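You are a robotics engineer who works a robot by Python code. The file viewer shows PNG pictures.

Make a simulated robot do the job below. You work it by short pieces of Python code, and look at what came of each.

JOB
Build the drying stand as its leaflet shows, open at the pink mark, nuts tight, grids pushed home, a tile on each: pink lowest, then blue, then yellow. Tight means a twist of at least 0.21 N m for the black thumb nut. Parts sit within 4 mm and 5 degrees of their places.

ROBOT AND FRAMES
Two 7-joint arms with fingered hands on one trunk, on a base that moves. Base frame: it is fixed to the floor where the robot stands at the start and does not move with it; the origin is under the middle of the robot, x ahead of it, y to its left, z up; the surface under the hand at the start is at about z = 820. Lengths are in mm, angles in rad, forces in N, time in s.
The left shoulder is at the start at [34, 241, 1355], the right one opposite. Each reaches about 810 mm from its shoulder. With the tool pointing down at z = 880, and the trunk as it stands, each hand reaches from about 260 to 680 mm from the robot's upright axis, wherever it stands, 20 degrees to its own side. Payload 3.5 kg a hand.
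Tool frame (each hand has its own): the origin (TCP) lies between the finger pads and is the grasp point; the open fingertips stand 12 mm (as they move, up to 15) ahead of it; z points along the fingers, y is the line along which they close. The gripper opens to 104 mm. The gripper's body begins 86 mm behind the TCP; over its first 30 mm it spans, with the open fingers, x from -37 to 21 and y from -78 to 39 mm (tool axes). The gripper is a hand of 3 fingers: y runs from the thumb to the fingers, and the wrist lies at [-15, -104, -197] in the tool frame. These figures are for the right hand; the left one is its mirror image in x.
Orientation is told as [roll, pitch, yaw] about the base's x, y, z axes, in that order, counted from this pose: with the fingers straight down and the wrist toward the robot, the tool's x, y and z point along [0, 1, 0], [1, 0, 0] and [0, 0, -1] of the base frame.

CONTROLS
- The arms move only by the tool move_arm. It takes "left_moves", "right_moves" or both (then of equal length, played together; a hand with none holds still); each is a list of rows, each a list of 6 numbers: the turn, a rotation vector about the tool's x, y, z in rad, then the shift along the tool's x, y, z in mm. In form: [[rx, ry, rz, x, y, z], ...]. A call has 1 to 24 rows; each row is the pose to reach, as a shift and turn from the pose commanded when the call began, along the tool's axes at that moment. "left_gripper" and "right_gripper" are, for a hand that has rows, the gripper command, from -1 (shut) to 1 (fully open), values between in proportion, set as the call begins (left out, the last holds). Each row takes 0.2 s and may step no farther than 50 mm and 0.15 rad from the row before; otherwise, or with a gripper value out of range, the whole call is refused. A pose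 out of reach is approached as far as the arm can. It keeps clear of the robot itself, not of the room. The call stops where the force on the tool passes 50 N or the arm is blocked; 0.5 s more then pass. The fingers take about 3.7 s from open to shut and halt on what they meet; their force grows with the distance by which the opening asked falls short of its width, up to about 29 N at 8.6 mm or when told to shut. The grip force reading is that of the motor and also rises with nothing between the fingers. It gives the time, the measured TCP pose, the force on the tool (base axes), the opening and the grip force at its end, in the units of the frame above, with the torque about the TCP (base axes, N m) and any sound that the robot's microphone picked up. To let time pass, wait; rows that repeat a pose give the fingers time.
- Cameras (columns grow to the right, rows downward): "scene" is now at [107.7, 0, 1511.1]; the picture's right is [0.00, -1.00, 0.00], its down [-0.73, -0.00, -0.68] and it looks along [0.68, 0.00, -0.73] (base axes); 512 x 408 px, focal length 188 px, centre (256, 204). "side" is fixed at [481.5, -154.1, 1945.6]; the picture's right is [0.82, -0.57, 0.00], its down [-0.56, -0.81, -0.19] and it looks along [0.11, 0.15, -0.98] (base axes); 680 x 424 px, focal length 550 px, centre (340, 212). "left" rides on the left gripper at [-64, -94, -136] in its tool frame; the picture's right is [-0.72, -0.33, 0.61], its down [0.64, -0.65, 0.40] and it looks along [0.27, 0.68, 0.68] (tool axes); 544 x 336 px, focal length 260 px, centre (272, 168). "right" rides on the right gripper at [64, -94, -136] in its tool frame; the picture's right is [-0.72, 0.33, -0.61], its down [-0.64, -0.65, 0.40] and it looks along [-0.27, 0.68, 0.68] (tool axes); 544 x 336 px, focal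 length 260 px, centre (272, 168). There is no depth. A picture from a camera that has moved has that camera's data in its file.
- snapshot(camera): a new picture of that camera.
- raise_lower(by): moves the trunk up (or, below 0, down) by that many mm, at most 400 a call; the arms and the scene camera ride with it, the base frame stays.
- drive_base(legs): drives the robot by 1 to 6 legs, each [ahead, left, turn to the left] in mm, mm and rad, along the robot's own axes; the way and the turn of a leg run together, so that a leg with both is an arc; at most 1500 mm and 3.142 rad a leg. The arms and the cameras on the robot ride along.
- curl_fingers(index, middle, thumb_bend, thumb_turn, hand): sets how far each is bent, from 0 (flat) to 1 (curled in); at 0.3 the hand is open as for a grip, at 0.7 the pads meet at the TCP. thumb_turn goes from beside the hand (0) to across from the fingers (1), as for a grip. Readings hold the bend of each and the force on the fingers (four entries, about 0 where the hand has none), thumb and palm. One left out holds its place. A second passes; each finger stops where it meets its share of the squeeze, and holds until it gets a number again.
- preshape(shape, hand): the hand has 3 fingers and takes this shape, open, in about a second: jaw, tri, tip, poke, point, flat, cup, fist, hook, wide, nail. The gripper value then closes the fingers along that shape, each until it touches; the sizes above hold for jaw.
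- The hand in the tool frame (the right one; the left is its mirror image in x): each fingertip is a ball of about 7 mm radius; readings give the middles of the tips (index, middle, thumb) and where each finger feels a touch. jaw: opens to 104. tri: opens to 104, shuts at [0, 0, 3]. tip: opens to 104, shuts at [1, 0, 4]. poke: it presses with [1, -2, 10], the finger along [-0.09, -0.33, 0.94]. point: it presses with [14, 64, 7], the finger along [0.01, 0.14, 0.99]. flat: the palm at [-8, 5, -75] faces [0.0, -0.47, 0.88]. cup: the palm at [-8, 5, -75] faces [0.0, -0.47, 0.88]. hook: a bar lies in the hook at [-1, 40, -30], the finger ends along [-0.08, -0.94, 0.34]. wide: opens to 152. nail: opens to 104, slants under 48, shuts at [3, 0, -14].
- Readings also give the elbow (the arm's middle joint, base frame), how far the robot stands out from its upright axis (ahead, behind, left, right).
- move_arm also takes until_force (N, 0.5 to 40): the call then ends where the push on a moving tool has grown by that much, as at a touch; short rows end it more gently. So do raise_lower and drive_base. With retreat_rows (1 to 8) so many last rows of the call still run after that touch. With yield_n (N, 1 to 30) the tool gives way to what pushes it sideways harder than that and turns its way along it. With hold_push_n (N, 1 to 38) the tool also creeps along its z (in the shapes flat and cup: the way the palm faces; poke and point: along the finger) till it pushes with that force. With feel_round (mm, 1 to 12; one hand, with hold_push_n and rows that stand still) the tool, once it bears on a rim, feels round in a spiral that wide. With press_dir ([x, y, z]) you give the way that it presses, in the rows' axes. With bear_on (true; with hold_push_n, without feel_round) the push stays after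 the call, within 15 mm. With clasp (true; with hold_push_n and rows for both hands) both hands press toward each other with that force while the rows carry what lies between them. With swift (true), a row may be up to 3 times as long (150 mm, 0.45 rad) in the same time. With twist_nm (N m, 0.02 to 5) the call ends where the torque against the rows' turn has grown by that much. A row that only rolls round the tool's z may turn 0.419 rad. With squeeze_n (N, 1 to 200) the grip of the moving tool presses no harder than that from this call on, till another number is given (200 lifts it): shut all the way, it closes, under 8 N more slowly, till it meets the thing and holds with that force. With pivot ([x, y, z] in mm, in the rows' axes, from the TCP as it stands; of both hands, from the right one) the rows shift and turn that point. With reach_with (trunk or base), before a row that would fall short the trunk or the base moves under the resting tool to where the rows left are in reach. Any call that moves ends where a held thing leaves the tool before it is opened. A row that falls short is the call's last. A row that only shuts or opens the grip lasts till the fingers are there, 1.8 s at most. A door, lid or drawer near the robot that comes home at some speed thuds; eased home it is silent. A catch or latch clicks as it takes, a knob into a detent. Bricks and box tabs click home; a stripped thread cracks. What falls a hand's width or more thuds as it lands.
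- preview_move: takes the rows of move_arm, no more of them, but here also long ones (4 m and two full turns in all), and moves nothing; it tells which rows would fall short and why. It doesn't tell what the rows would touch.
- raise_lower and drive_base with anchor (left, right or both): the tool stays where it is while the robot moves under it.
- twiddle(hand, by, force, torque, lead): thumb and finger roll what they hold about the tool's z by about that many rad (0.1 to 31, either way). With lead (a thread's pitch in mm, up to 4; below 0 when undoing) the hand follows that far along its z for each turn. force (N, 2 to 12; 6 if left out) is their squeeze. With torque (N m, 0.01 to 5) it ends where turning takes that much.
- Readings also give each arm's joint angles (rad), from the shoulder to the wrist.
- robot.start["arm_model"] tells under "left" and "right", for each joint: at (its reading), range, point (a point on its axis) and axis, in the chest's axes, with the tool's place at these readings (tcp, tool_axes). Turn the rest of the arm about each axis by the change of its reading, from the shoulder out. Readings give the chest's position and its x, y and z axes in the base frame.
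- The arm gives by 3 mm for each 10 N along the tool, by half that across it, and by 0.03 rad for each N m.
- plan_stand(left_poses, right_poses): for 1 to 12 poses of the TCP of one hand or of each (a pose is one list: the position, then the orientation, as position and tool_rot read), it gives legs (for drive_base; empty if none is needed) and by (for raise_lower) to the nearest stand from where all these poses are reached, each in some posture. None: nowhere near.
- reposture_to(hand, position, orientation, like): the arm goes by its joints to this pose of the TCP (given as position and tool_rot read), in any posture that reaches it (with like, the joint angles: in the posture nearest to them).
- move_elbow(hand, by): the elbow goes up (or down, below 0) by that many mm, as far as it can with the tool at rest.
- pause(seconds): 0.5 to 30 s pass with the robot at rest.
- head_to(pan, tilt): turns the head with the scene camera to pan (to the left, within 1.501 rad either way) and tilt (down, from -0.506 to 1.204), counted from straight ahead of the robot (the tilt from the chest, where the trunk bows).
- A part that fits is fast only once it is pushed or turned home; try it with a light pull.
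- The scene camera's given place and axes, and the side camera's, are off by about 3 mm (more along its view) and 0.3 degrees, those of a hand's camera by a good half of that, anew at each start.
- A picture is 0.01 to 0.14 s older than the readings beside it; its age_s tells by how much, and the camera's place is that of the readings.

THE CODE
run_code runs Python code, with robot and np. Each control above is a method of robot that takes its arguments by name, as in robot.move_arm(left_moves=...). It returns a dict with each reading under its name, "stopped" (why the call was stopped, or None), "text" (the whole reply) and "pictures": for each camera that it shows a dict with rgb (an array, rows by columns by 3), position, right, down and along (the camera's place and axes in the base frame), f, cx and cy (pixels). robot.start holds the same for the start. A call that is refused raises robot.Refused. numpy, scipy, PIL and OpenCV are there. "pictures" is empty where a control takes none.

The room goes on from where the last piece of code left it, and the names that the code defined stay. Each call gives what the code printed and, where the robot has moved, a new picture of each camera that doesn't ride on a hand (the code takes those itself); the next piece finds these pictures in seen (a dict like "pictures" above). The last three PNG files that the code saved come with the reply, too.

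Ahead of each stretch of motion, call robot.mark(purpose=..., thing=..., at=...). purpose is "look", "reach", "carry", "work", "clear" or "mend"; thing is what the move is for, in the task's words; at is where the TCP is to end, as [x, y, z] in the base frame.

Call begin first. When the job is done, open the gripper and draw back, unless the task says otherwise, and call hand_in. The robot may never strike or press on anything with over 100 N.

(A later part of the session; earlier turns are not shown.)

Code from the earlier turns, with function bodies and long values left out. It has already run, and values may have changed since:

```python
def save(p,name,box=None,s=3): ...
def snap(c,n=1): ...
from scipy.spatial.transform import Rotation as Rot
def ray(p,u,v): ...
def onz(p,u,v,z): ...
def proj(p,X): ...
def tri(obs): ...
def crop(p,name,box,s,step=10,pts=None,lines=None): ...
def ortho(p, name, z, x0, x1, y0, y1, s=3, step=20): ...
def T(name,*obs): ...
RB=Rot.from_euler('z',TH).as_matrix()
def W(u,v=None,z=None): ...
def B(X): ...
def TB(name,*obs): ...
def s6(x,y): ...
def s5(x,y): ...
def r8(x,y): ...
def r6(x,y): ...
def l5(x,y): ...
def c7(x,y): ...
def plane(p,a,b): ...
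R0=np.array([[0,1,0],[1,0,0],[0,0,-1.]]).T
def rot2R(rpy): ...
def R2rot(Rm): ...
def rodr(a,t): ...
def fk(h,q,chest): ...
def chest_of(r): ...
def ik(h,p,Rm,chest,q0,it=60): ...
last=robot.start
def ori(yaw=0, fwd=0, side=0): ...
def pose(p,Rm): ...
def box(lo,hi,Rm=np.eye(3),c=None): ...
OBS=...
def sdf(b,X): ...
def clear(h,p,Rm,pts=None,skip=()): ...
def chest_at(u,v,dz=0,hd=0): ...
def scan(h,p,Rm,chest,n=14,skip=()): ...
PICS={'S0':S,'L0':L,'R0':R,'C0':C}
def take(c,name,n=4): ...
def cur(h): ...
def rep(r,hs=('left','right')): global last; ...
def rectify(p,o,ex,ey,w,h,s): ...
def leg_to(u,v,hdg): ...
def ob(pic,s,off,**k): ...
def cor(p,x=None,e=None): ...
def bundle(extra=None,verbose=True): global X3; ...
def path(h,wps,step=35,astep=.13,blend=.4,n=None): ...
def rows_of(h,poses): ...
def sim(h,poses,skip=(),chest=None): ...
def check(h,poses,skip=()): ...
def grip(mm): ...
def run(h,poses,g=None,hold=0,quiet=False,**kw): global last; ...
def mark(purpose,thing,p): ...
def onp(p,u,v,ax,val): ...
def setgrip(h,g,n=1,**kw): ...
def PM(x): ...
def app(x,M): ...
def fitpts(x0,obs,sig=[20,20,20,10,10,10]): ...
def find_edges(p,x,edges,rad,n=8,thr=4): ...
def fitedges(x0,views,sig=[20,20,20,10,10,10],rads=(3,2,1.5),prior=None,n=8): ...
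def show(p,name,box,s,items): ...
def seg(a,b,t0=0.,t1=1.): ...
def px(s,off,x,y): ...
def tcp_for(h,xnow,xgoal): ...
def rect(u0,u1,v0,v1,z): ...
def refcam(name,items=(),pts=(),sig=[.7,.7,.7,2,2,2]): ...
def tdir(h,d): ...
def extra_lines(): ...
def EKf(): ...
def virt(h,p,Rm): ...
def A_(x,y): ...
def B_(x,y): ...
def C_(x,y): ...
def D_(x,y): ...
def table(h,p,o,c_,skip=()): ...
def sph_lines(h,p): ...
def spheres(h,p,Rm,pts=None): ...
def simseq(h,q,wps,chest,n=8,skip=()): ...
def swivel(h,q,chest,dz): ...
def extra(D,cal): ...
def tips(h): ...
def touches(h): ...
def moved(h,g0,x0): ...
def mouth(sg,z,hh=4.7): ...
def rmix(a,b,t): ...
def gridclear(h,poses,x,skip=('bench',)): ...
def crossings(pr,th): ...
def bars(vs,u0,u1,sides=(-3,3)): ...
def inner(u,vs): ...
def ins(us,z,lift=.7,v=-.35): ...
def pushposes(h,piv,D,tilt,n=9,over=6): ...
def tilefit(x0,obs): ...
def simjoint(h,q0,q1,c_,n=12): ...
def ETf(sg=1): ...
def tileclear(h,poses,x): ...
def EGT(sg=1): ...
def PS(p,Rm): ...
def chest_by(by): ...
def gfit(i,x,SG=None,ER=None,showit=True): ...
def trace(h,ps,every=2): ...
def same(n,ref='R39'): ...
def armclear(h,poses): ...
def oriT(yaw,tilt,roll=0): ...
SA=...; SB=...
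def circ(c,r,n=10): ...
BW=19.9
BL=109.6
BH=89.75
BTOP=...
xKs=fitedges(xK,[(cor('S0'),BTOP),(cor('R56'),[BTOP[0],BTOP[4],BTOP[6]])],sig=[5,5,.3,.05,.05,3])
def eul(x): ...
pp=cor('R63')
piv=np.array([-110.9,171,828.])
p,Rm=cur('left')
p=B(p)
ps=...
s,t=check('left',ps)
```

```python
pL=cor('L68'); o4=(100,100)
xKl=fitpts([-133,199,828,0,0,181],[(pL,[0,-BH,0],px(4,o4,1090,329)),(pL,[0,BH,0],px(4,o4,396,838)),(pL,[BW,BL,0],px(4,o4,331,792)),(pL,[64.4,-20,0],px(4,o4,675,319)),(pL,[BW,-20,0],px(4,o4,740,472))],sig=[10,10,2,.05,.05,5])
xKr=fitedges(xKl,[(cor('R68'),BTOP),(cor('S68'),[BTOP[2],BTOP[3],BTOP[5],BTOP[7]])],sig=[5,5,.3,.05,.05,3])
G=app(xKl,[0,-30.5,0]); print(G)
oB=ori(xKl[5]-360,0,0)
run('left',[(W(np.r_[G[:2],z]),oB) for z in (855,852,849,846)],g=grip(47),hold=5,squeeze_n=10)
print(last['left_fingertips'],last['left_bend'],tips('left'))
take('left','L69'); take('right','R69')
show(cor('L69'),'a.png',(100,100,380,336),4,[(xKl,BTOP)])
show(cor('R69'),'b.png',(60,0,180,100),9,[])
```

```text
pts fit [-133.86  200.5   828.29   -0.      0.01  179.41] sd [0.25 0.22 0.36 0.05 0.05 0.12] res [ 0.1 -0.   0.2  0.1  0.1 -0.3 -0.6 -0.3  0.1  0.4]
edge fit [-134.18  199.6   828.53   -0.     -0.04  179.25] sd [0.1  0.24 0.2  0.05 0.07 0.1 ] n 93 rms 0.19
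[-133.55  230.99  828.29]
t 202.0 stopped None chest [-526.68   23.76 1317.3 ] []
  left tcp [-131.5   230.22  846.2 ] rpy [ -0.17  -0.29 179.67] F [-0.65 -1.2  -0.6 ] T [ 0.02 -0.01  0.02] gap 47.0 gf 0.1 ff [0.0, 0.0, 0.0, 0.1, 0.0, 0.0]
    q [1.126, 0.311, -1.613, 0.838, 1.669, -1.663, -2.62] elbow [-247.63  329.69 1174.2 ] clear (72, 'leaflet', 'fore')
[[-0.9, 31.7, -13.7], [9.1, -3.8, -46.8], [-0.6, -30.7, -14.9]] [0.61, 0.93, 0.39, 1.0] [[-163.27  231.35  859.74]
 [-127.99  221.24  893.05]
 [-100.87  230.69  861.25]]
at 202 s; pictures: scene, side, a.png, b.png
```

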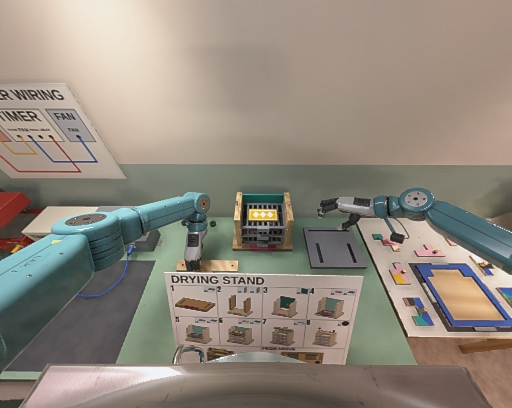

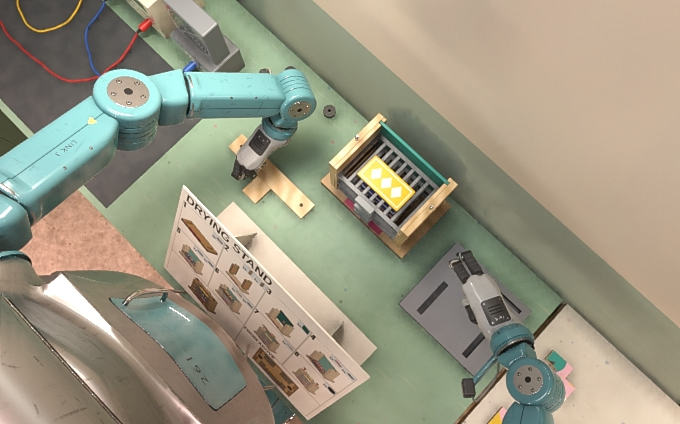

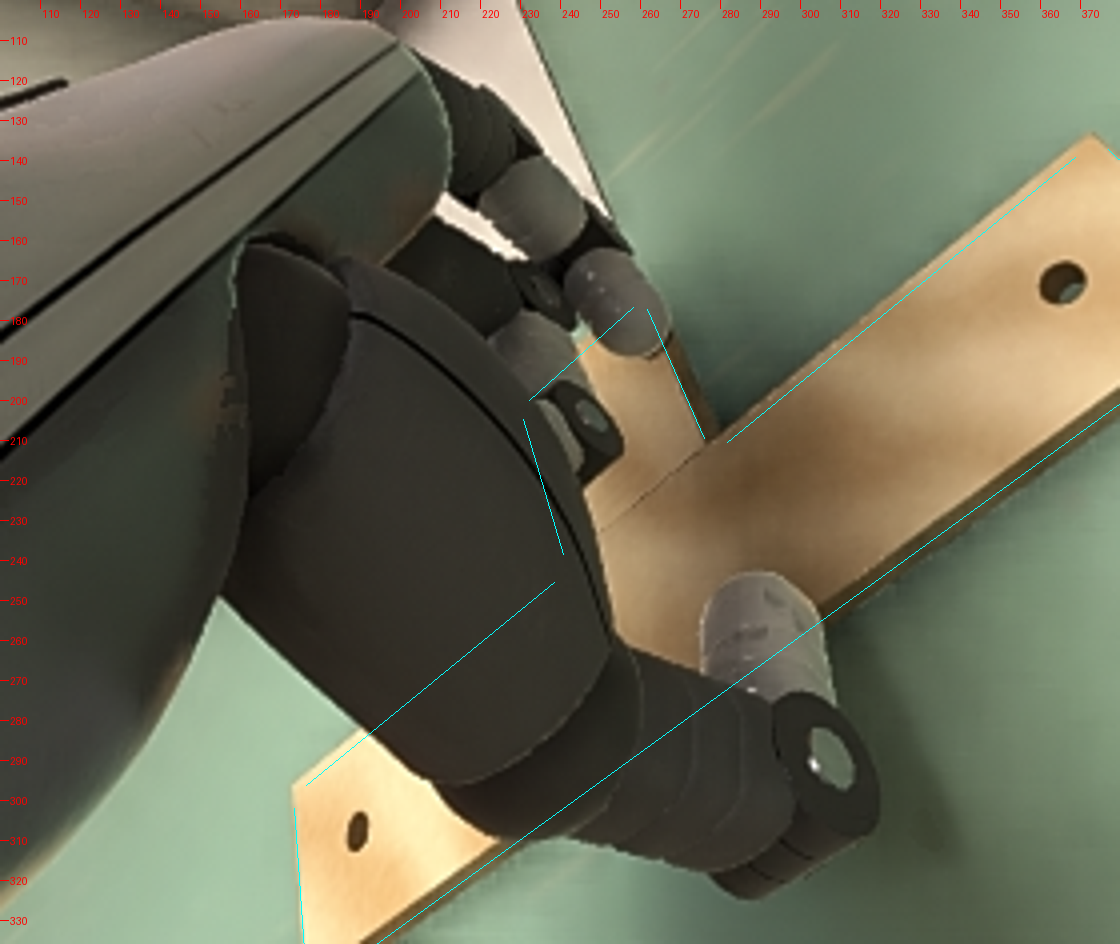

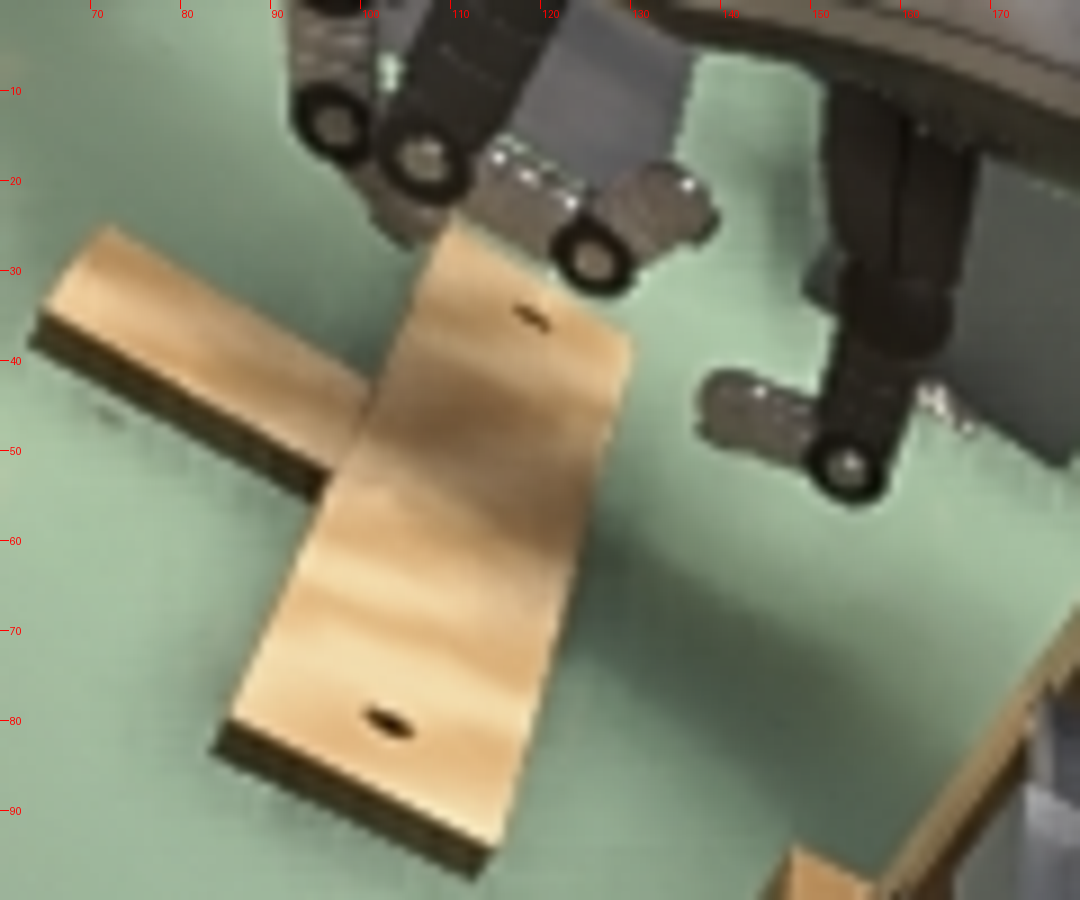

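```python
BLM=[seg([BW,-105,0],[BW,-26,0]),seg([-BW,-100,0],[-BW,-50,0]),seg([BW,70,0],[BW,105,0]),seg([-10,BL,0],[17,BL,0]),seg([-BW,55,0],[-BW,100,0])]+circ([0,-BH,0],3.5,6)+circ([0,BH,0],3.5,6)
xKl=fitedges(xKl,[(cor('L69'),BLM)],sig=[5,5,1,.05,.05,3],rads=(4,3,2,1.5),n=5)
G=app(xKl,[-.4,-29.8,0]); print(G)
run('left',[(W(np.r_[G[:2],z]),oB) for z in (838,830,825)],until_force=3)
take('left','L70'); xKl=fitedges(xKl,[(cor('L70'),BLM)],sig=[5,5,1,.05,.05,3],rads=(5,3,2,1.5),n=5)
G=app(xKl,[-.4,-29.8,0]); print(G,tips('left'))
show(cor('L70'),'a.png',(100,100,380,336),4,[(xKl,BLM)])
```

```text
edge fit [-135.96  200.76  828.64   -0.     -0.    179.35] sd [0.14 0.2  0.19 0.05 0.05 0.06] n 81 rms 0.58
[-135.22  230.55  828.64]
t 203.3 stopped None chest [-526.7    23.66 1317.3 ] []
  left tcp [-135.84  230.99  825.4 ] rpy [  0.35   0.34 179.27] F [ 0.51 -1.02 -0.4 ] T [ 0.03 -0.01  0.  ] gap 46.9 gf 0.1 ff [0.0, 0.0, 0.1, 0.1, 0.0, 0.1]
    q [1.091, 0.251, -1.62, 0.716, 1.648, -1.648, -2.686] elbow [-253.24  311.74 1163.8 ] clear (55, 'leaflet', 'fore')
edge fit [-134.69  200.57  829.87   -0.     -0.01  179.3 ] sd [0.14 0.21 0.18 0.05 0.05 0.05] n 81 rms 0.62
[-133.92  230.36  829.88] [[-167.44  232.21  839.3 ]
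 [-131.88  221.55  872.12]
 [-105.05  231.1   840.12]]
at 203 s; pictures: scene, side, a.png
```

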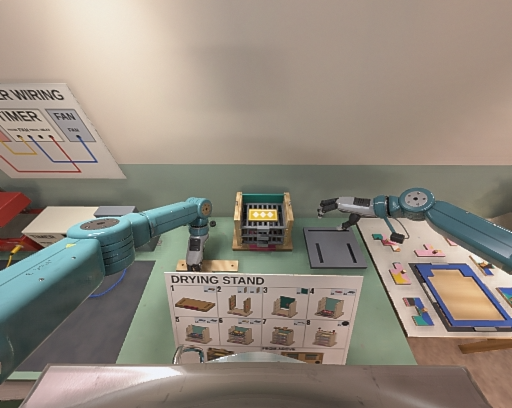

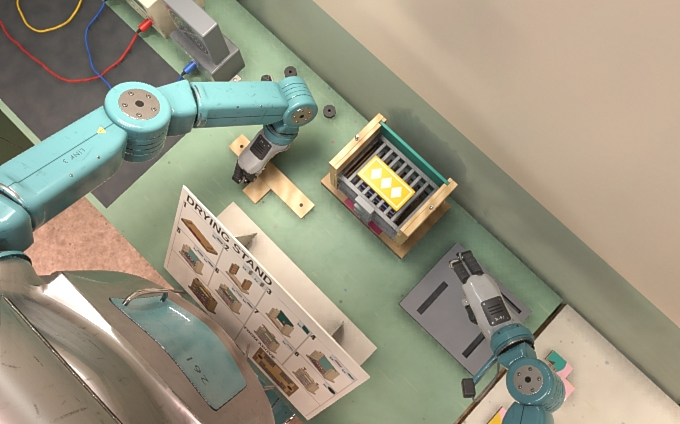

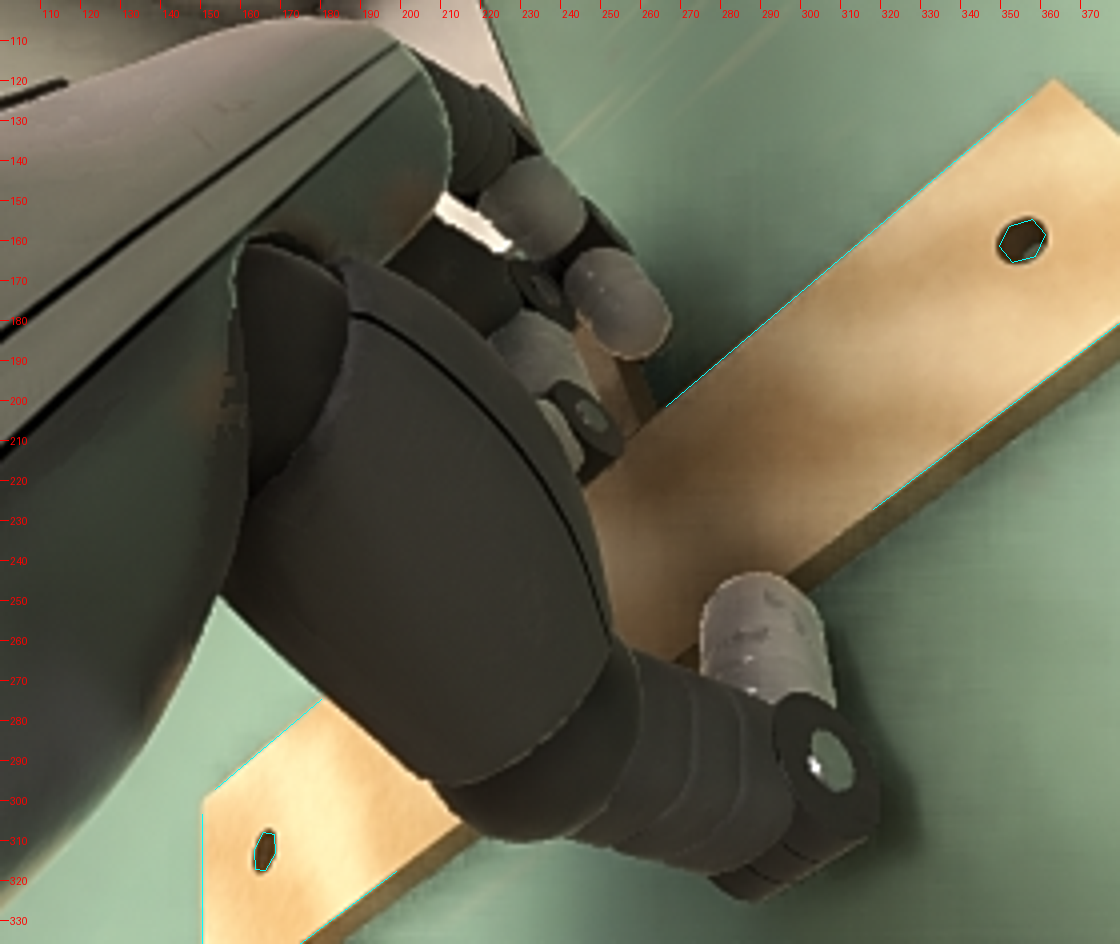

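```python
p,Rm=cur('left'); p=B(p)
run('left',[(W(p+[1.7,-1.2,-dd]),Rm) for dd in (3.5,7,9,10.5,12,13.5,15)],until_force=3)
print(tips('left'),touches('left'))
tz=tips('left')[[0,2],2]
if last['stopped'] and tz.max()<831.5:
    run('left',[cur('left')],g=-1,hold=6,squeeze_n=10,hold_push_n=3)
    print(tips('left'),touches('left'),last['left_fingertips'],last['left_touch'])
take('left','L71'); take('right','R71'); xKl=fitedges(xKl,[(cor('L71'),BLM)],sig=[5,5,3,3,3,3],rads=(5,3,2,1.5),n=5); print(eul(xKl))
show(cor('L71'),'a.png',(100,100,380,336),4,[(xKl,BLM)])
show(cor('R71'),'b.png',(60,0,180,100),9,[])
```

```text
t 205.2 stopped stopped in row 7 (left hand): the force on the tool changed by as much as was asked; the commanded pose now lies on the row's line, as far along as the tool got chest [-526.8    23.68 1317.3 ] []
  left tcp [-133.48  230.52  814.2 ] rpy [  0.35   0.22 179.21] F [-0.39  0.08  0.4 ] T [ 0.01 -0.02 -0.03] gap 46.9 gf 0.1 ff [0.0, 0.1, 0.0, 0.0, 0.9, 0.1]
    q [1.072, 0.197, -1.62, 0.604, 1.635, -1.637, -2.744] elbow [-248.67  296.26 1155.2 ] clear (41, 'leaflet', 'fore')
[[-165.11  231.77  828.03]
 [-129.63  221.08  860.93]
 [-102.72  230.6   828.98]] [None, None, array([-107.8,  227.6,  819.9])]
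t 207.9 stopped None chest [-527.     23.72 1317.3 ] []
  left tcp [-133.19  229.95  813.3 ] rpy [  0.35   0.28 179.09] F [-0.47 -0.31  2.8 ] T [ 0.07  0.02 -0.05] gap 35.7 gf 10.3 ff [11.7, 0.1, 0.0, 0.1, 10.2, 0.1]
    q [1.07, 0.185, -1.618, 0.583, 1.634, -1.639, -2.754] elbow [-252.31  290.76 1155.1 ] clear (38, 'leaflet', 'fore')
[[-157.48  232.45  827.53]
 [-129.74  220.64  872.13]
 [-107.21  230.15  828.47]] [array([-154. ,  230.8,  824.3]), None, array([-113.5,  229.2,  824.5])] [[-2.2, 24.4, -14.1], [8.9, -3.3, -58.9], [-0.7, -25.9, -15.3]] [[-0.6, 20.9, -10.9], None, [0.4, -19.6, -11.3]]
edge fit [-133.27  199.02  828.31   -0.3    -0.49  178.2 ] sd [0.34 0.21 0.46 0.64 0.39 0.2 ] n 81 rms 0.64
[  0.31  -0.19 178.21]
at 208 s; pictures: scene, side, a.png, b.png
```

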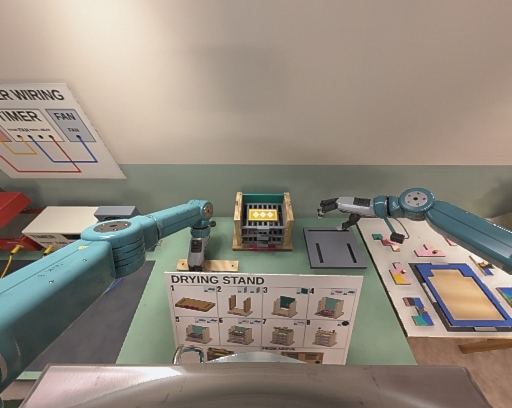

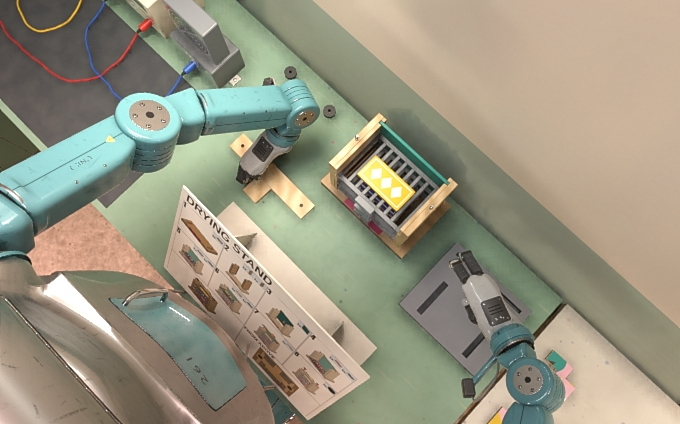

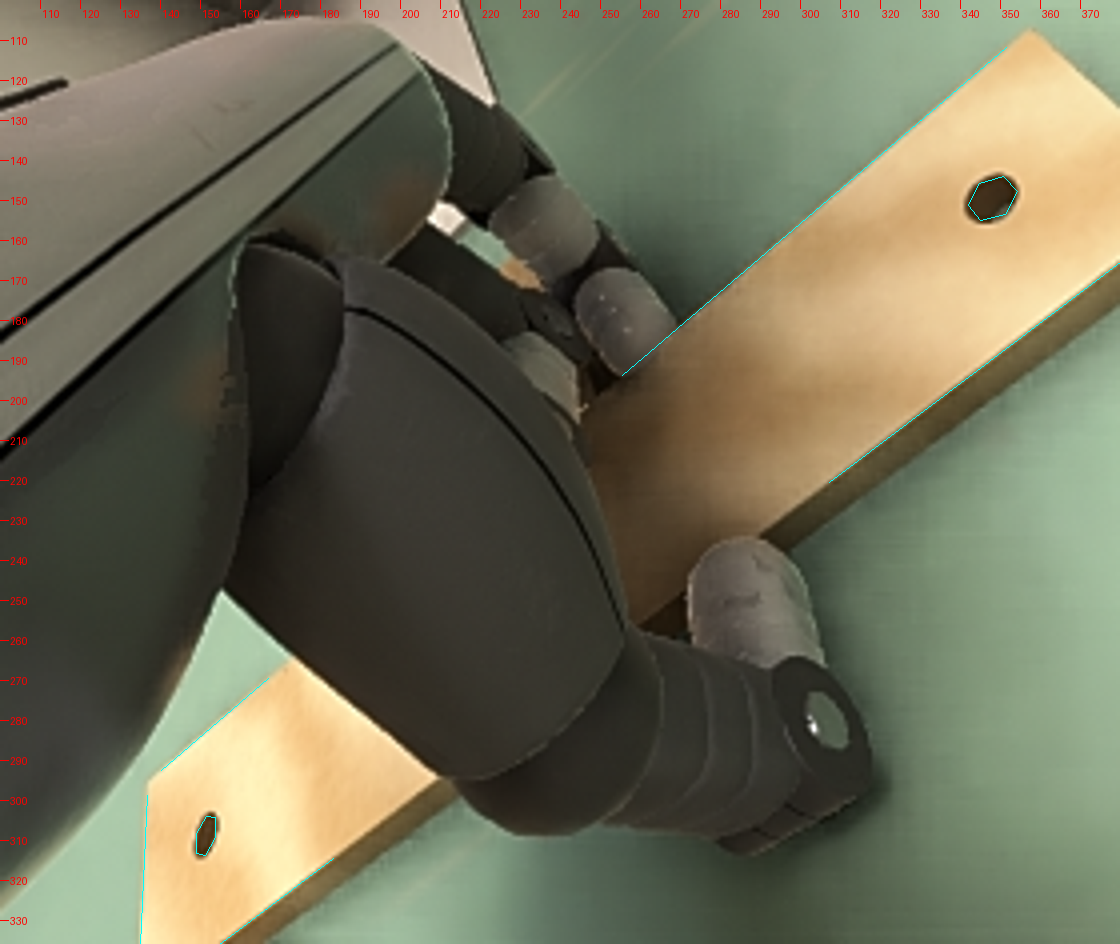

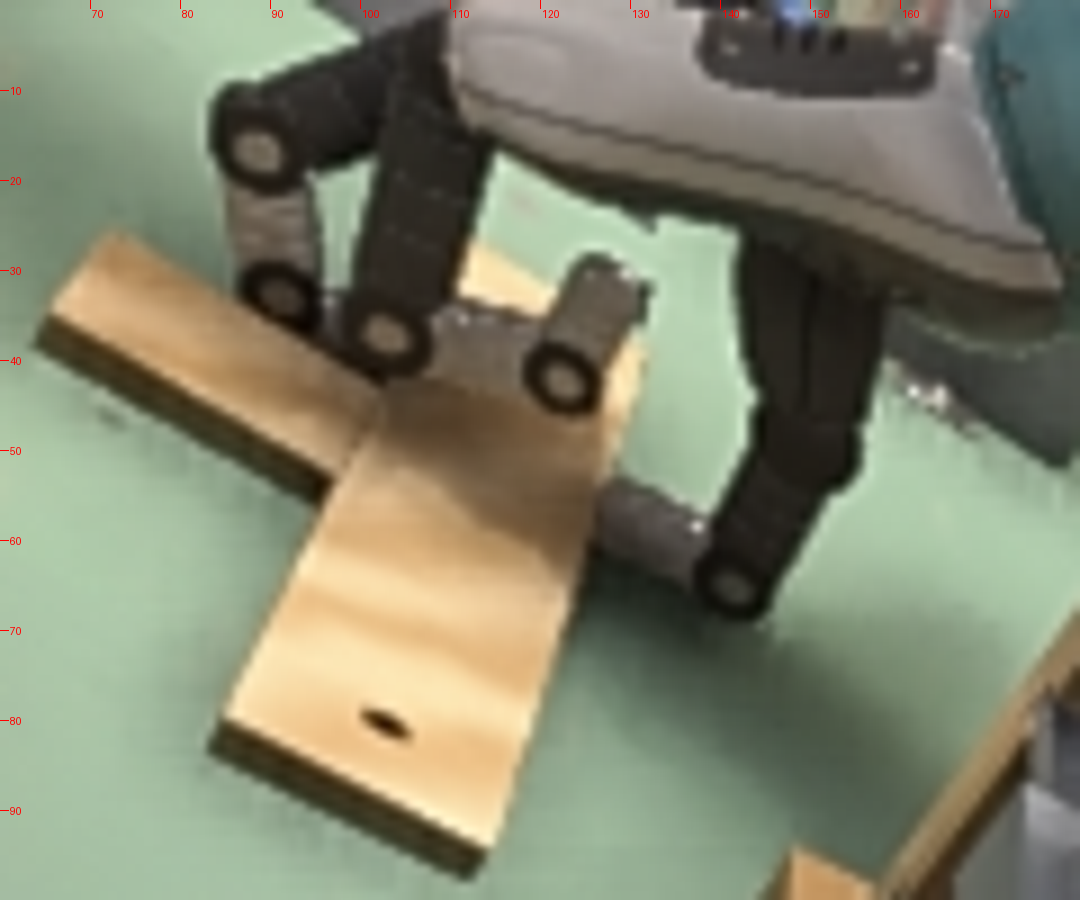

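```python
p,Rm=cur('left'); p=B(p); g0=cur('left'); xK0=xKl.copy()
mark('carry','top bar',[1,-31,995])
run('left',[(W(p+[0,0,d]),Rm) for d in (4,12,20,28)])
print(tips('left'),touches('left'),last['left_touch'])
xk=moved('left',g0,xK0); print('kin',xk,eul(xk))
take('left','L72'); take('right','R72')
xKl=fitedges(xk,[(cor('L72'),BLM)],sig=[5,5,3,5,8,3],rads=(6,4,3,2,1.5),n=5); print(eul(xKl))
show(cor('L72'),'a.png',(100,100,380,336),4,[(xk,BLM)])
show(cor('R72'),'b.png',(60,0,180,100),9,[(xk,BTOP)])
```

```text
t 209.1 stopped None chest [-526.76   23.88 1317.3 ] []
  left tcp [-134.88  229.67  840.3 ] rpy [  0.29   0.23 179.38] F [-0.82 -0.55 -1.6 ] T [ 0.04 -0.02 -0.02] gap 34.8 gf 9.8 ff [9.1, 0.0, 0.1, 0.1, 9.1, 0.1]
    q [1.107, 0.29, -1.595, 0.803, 1.639, -1.672, -2.635] elbow [-250.33  321.77 1166.8 ] clear (65, 'leaflet', 'fore')
[[-159.19  232.06  854.51]
 [-131.44  220.44  899.14]
 [-108.7   231.31  855.31]] [array([-154. ,  230.4,  853. ]), None, array([-114. ,  229. ,  852.6])] [[-0.6, 19.2, -12.6], None, [0.4, -20.8, -12.4]]
kin [-134.81  198.76  855.34   -0.38   -0.4   178.49] [  0.26  -0.25 178.49]
edge fit [-128.23  201.47  867.83   -7.83   -9.86  172.91] sd [0.8  0.16 0.99 2.1  0.6  0.62] n 55 rms 0.84
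[  6.22  -5.53 173.65]
at 209 s; pictures: scene, side, a.png, b.png
```

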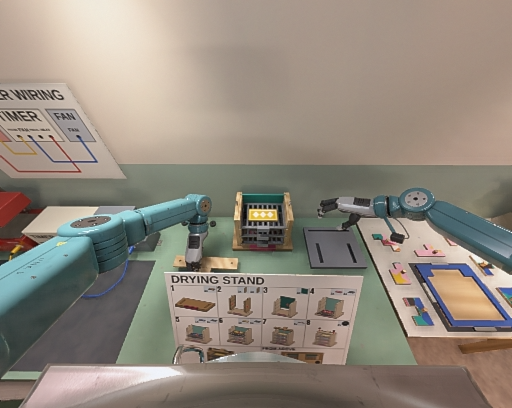

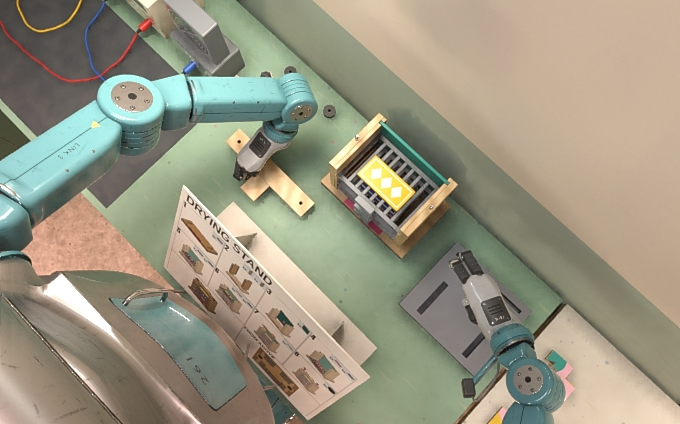

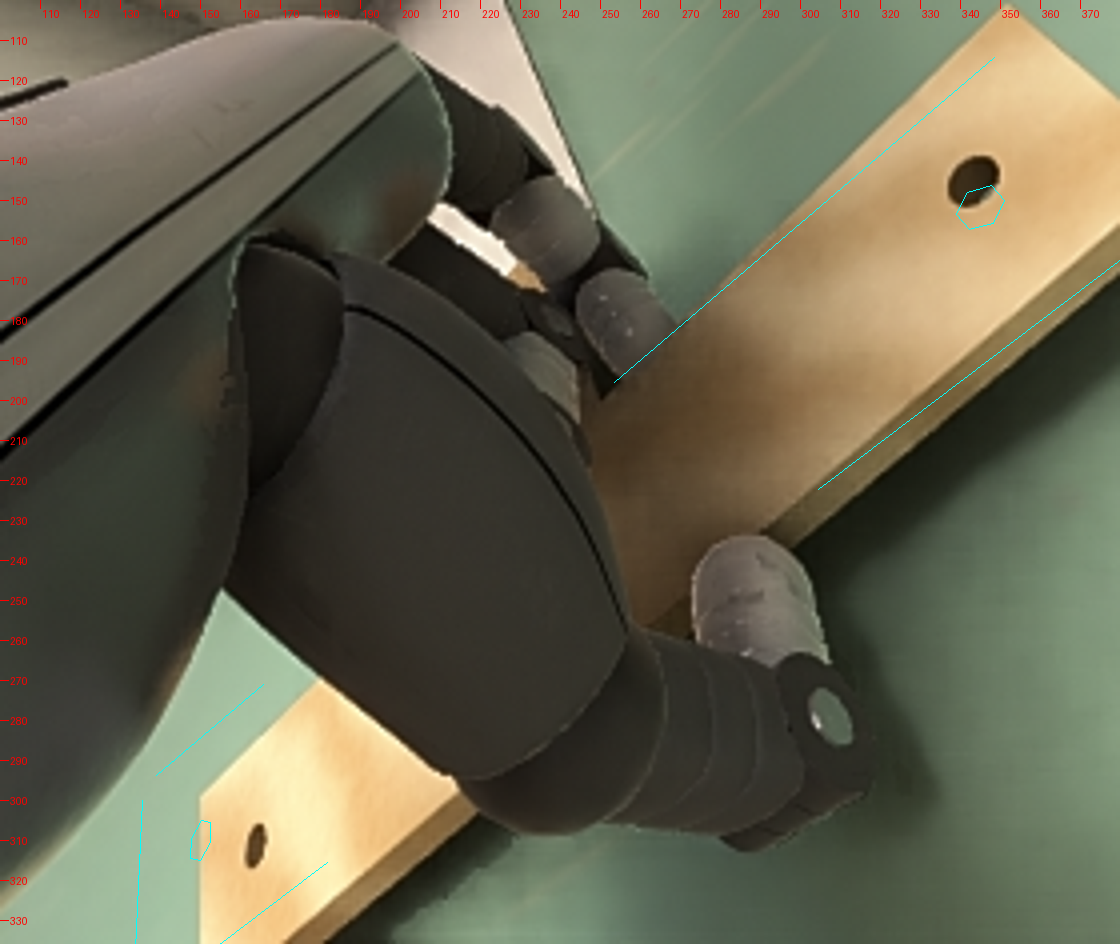

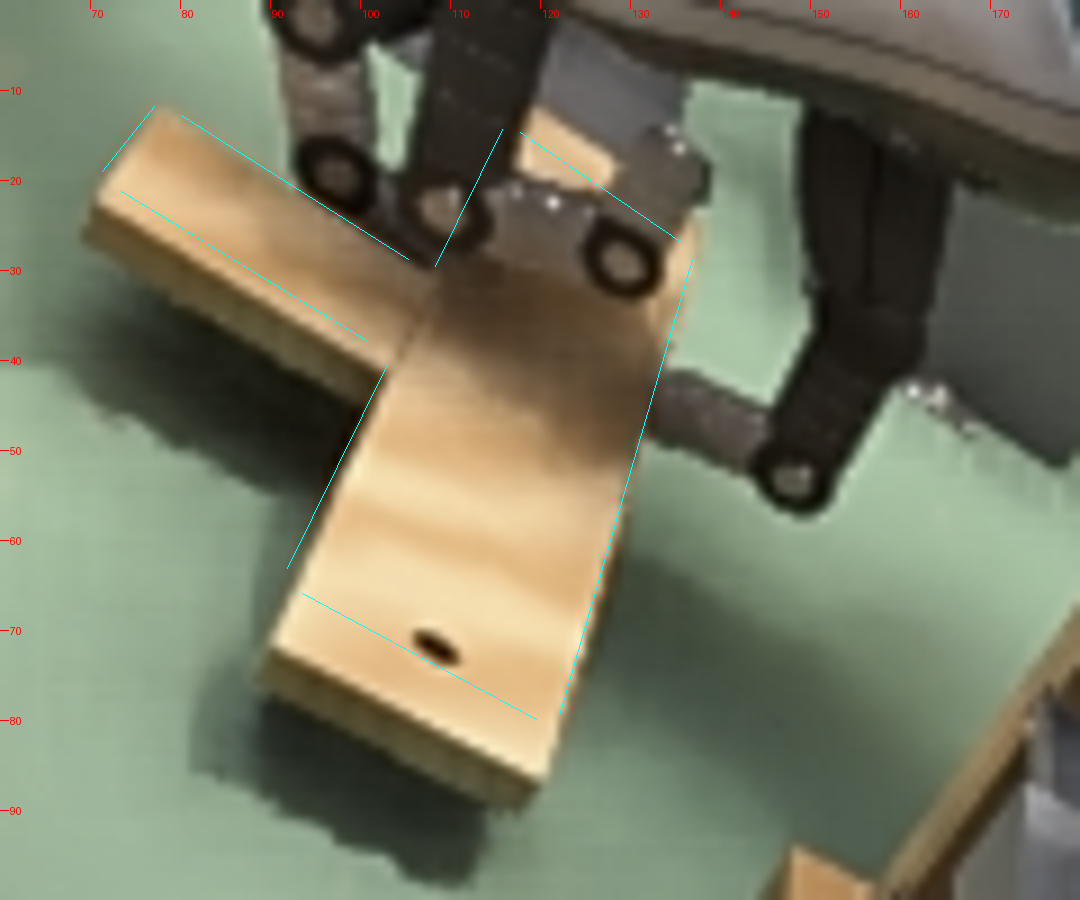

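```python
pL=cor('L72'); o4=(100,100)
x1=fitpts(xk,[(pL,[0,-BH,0],px(4,o4,973,181)),(pL,[0,BH,0],px(4,o4,256,845)),(pL,[BW,BL,0],px(4,o4,199,797)),(pL,[BW,-BL,0],px(4,o4,1006,3))],sig=[3,3,3,3,15,3])
x1=fitedges(x1,[(pL,BLM)],sig=[5,5,3,3,8,3],rads=(2,1.5),n=5); print(eul(x1))
rep(robot.pause(seconds=.7),('left',)); print(last['left_touch'],last['left_fingertips'])
take('left','L73'); PICS['L73'].update({k:PICS['L72'][k] for k in('position','right','down','along')})
x2=fitedges(x1,[(cor('L73'),BLM)],sig=[5,5,3,3,8,3],rads=(5,3,2,1.5),n=5); print(eul(x2))
show(cor('L73'),'a.png',(100,80,380,336),4,[(x1,BLM)])
```

```text
pts fit [-134.86  200.67  852.06    0.2    -6.88  179.49] sd [0.44 0.17 0.51 1.35 0.43 0.27] res [ 0.1 -0.  -0.1  0.2  0.1 -0.2 -0.1  0. ]
edge fit [-134.    200.76  853.08   -0.37   -7.75  179.  ] sd [0.4  0.21 0.53 0.7  0.41 0.25] n 81 rms 0.64
[  4.96  -0.27 179.18]
t 209.8 stopped None chest [-526.68   23.76 1317.3 ] []
  left tcp [-134.93  229.38  840.  ] rpy [  0.4    0.28 179.27] F [ 0.22  0.57 -0.3 ] T [ 0.04 -0.02  0.01] gap 34.8 gf 10.4 ff [9.1, 0.0, 0.1, 0.0, 9.0, 0.1]
    q [1.105, 0.288, -1.595, 0.799, 1.639, -1.674, -2.637] elbow [-250.09  324.98 1170.  ] clear (64, 'leaflet', 'fore')
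[[-0.9, 20.6, -13.1], None, [-0.7, -19.2, -12.5]] [[-2.2, 24.4, -14.1], [8.9, -3.3, -58.9], [-2.0, -26.1, -15.1]]
edge fit [-133.81  200.77  853.35   -0.65   -7.87  178.91] sd [0.39 0.21 0.52 0.69 0.4  0.25] n 81 rms 0.65
[  5.03  -0.45 179.1 ]
at 210 s; pictures: scene, side, a.png
```

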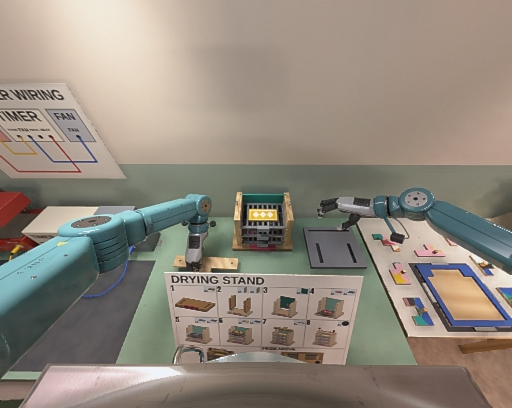

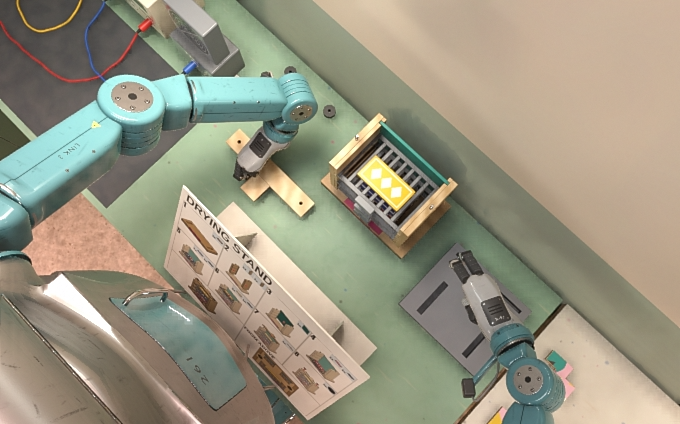

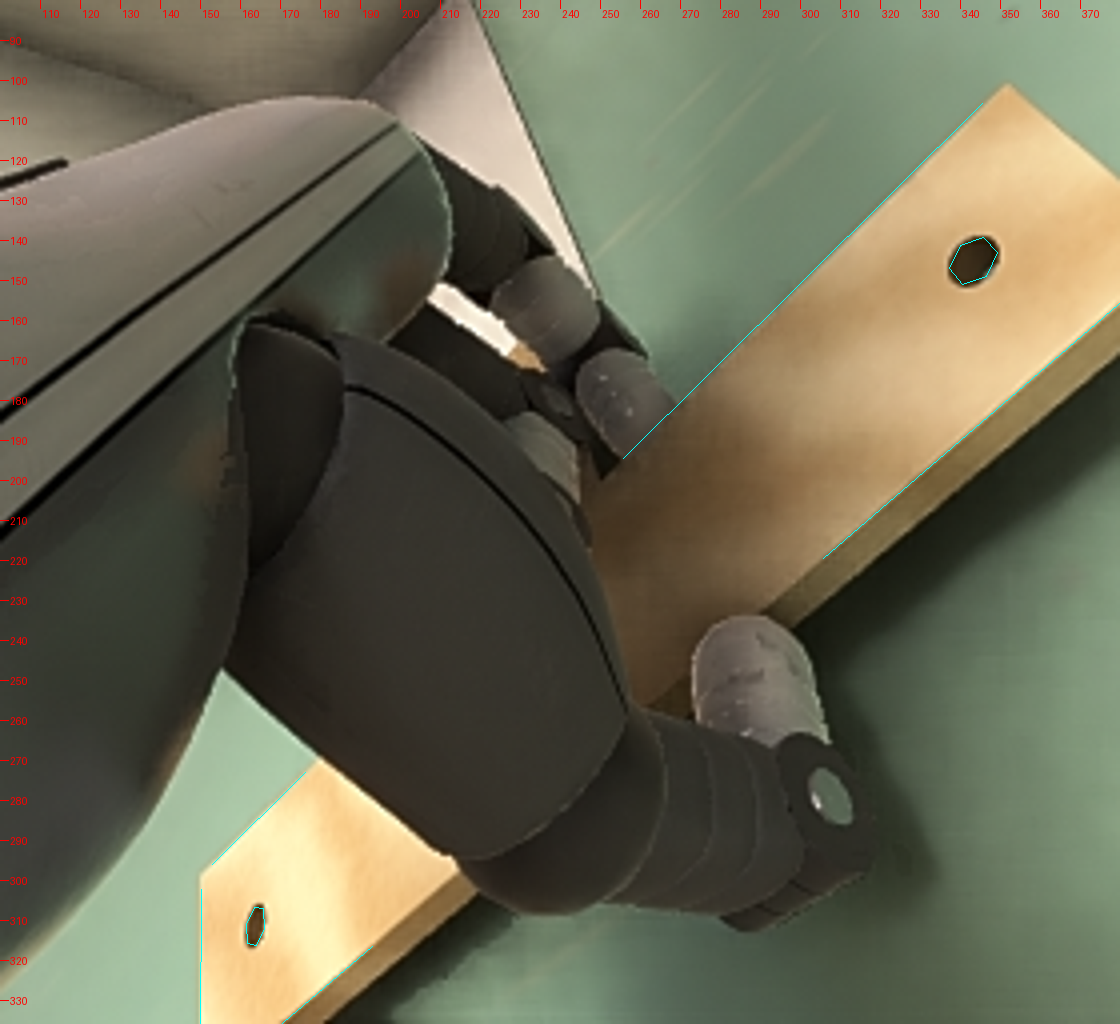

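```python
def ease(h,wps,n,blend=.45,ramp=3):
    D=[cur(h)]+path(h,wps,step=3,astep=.012,blend=blend)
    w=np.minimum(1,np.minimum((np.arange(n)+.6)/ramp,(n-1-np.arange(n)+.6)/ramp)); s=np.cumsum(w)/w.sum()*(len(D)-1); out=[]
    for t in s:
        i=min(int(t),len(D)-2); f=t-i; a,b=D[i],D[i+1]
        out.append((a[0]+(b[0]-a[0])*f,Rot.from_rotvec(Rot.from_matrix(b[1]@a[1].T).as_rotvec()*f).as_matrix()@a[1]))
    return out
def barclear(poses,x,skip=('bench',)):
    g0=cur('left'); M=np.array([[u,v,-8] for u in(-20,0,20) for v in np.linspace(-110,110,45)]+[[64,20,-8],[64,-20,-8]]); X=(W(app(x,M))-g0[0])@g0[1]; X=np.vstack([X,[[0,62,-45],[0,60,-15],[0,-62,-15]]]); best=(1e9,)
    for i,(p,Rm) in enumerate(poses):
        for k,b in OBS.items():
            d=sdf(b,B(X@Rm.T+p)).min()
            if k not in skip and d<best[0]: best=(round(float(d),1),k,i)
    print('bar clear',best); return best[0]
def EX(t,e): return np.r_[t,np.degrees(Rot.from_euler('XYZ',e,degrees=True).as_rotvec())]
def inhand(x):
    p,Rm=cur('left'); t,Ra=PM(x); M=R0@Rm.T@RB
    return np.r_[M@(t-B(p)),Rot.from_matrix(M@Ra).as_euler('XYZ',degrees=True)]
xK=moved('left',PICS['L72']['tcp'],x2); g0=cur('left'); xK0=xK.copy(); print('inhand',inhand(xK))
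ps=ease('left',[((-140,255,895),ori(-150,0,0))],7)
s,t=check('left',ps); bc=barclear(ps,xK)
run('left',ps,squeeze_n=14); print(last['left_touch'],last['left_fingertips'])
take('left','L74'); xk=moved('left',g0,xK0)
xK=fitedges(xk,[(cor('L74'),BLM)],sig=[5,5,3,4,8,3],rads=(5,3,2,1.5),n=5); print('inhand',inhand(xK))
show(cor('L74'),'a.png',(100,80,380,336),4,[(xk,BLM)])
```

```text
inhand [-1.32 28.83 13.2  -4.75  0.63 -0.26]
left rows 7 worst (51, 'fan', 'cam', 5) ikerr 0.1 q [ 1.11  0.61 -1.44  1.16  1.81 -1.58 -2.14] elbow [-275.95  413.18 1188.97]
preview: every row is in reach
left fingertips at the last pose, as now bent (base frame): [[493.0, 209.0, 909.0], [521.0, 218.0, 954.0], [531.0, 241.0, 910.0]]
bar clear (22.4, 'base', 2)
t 211.5 stopped None chest [-526.68   23.76 1317.3 ] []
  left tcp [-139.92  256.06  895.  ] rpy [  -0.13   -0.01 -150.08] F [ 0.63  0.08 -1.2 ] T [-0.02 -0.01 -0.02] gap 34.4 gf 13.6 ff [11.9, 0.1, 0.0, 0.1, 11.9, 0.0]
    q [1.117, 0.606, -1.454, 1.152, 1.819, -1.573, -2.143] elbow [-274.48  412.02 1189.7 ] clear (49, 'fan', 'cam')
[[-0.2, 18.6, -10.8], None, [-1.0, -21.3, -10.4]] [[-2.2, 24.4, -14.1], [8.9, -3.3, -58.9], [-2.0, -26.1, -15.1]]
edge fit [-125.04  230.25  908.77   -2.11    5.94 -150.39] sd [0.32 0.31 0.54 0.59 0.49 0.22] n 81 rms 0.64
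inhand [-0.01 29.83 13.71 -4.75 -0.3  -0.43]
at 211 s; pictures: scene, side, a.png
```

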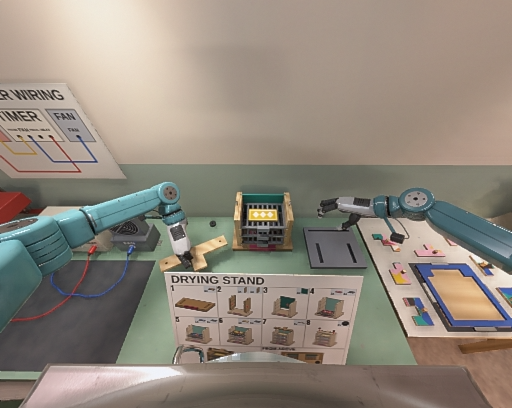

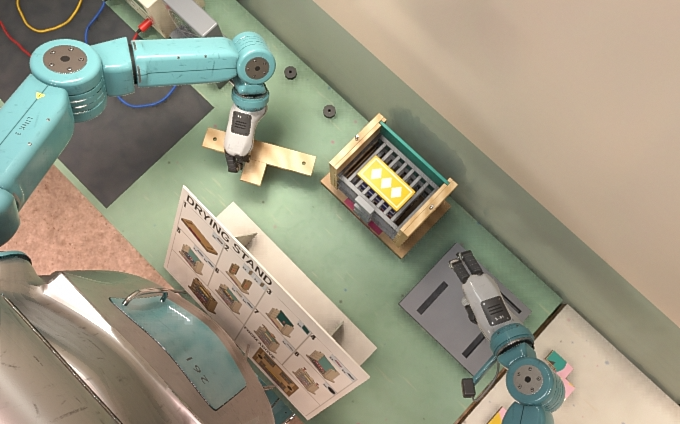

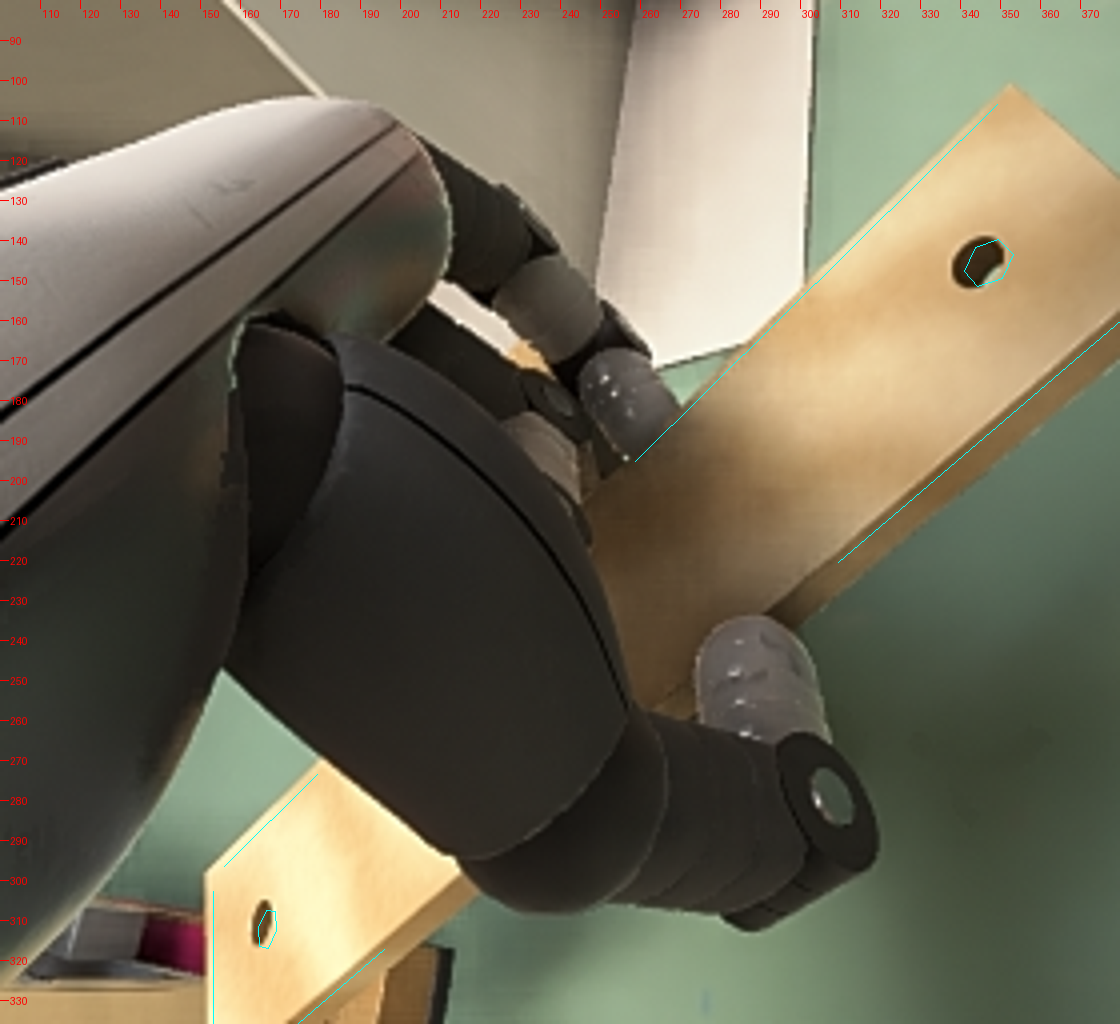

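```python
g0=cur('left'); xK0=xK.copy()
Pe,Re=tcp_for('left',xK,EX([1.3,-.5,1046],[0,0,-.15]))
ps=ease('left',[((-130,250,1005),ori(-100,0,0)),((-75,135,1068),ori(-42,0,2)),(Pe+[-4,12,26],Re),(Pe,Re)],24)
s,t=check('left',ps); bc=barclear(ps,xK); ac=armclear('left',ps); Q=trace('left',ps,0)
rr=np.array(rows_of('left',ps)); print(np.linalg.norm(np.diff(rr[:,:3],axis=0),axis=1).max(),np.linalg.norm(np.diff(rr[:,3:],axis=0),axis=1).round())
if s[0]>20 and bc>12 and ac>25 and t.startswith('every'):
    run('left',ps); print(last['left_touch'],last['left_fingertips'])
    take('left','L75'); take('right','R75'); take('side','S75',8); xk=moved('left',g0,xK0); print(xk)
    xK=fitedges(xk,[(cor('L75'),BLM)],sig=[5,5,3,4,8,3],rads=(5,3,2,1.5),n=5); print('inhand',inhand(xK))
    STU=[seg(SA,SA-[0,0,20]),seg(SB,SB-[0,0,20])]; Z6=np.zeros(6)
    show(cor('L75'),'a.png',(100,80,420,336),4,[(xK,BLM),(Z6,STU)])
    show(cor('R75'),'b.png',(180,0,360,160),6,[(xK,BTOP),(Z6,STU)])
    show(cor('S75'),'c.png',(320,100,470,250),7,[(xK,BTOP),(Z6,STU)])
```

```text
left rows 24 worst (50, 'fan', 'cam', 0) ikerr 0.1 q [ 1.35 -0.04 -1.48  1.22  0.64 -1.44  1.26] elbow [-217.42  223.9  1237.13]
preview: every row is in reach
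left fingertips at the last pose, as now bent (base frame): [[732.0, -27.0, 1044.0], [704.0, -25.0, 1090.0], [683.0, -37.0, 1045.0]]
bar clear (16.0, 'studA', 23)
arm clear (118, 'cam', 'h3', 23)
min [ 1.12 -0.04 -1.48  1.17  0.64 -1.57 -2.12] max [ 1.38  0.97 -1.32  1.94  1.92 -0.94  1.26] maxstep [0.03 0.14 0.03 0.17 0.14 0.09 0.25]
0.12941032391390486 [ 9. 14. 16. 16. 16. 15. 15. 15. 16. 17. 18. 18. 18. 20. 22. 24. 27. 29. 30. 30. 26. 17.  5.]
t 216.6 stopped None chest [-526.52   23.53 1317.2 ] []
  left tcp [   3.2   -30.06 1031.1 ] rpy [4.58 0.4  0.  ] F [-0.39 -0.43 -0.5 ] T [-0.04 -0.    0.02] gap 34.4 gf 13.5 ff [12.0, 0.1, 0.1, 0.0, 12.1, 0.0]
    q [1.386, -0.038, -1.527, 1.21, 0.693, -1.412, 1.283] elbow [-213.89  224.59 1246.1 ] clear (56, 'wall', 'h3')
[[-0.2, 18.9, -11.4], None, [-0.8, -21.3, -10.9]] [[-2.2, 24.4, -14.1], [8.9, -3.3, -58.9], [-2.0, -26.1, -15.1]]
[   3.28   -1.43 1047.15   -0.16    0.1    -0.4 ]
edge fit [   2.76   -2.63 1046.96   -1.35    0.69   -0.44] sd [0.41 0.24 0.56 0.27 0.49 0.21] n 81 rms 0.63
inhand [-0.54 28.61 13.61 -5.94  0.3  -0.48]
at 217 s; pictures: scene, side, a.png, b.png, c.png
```

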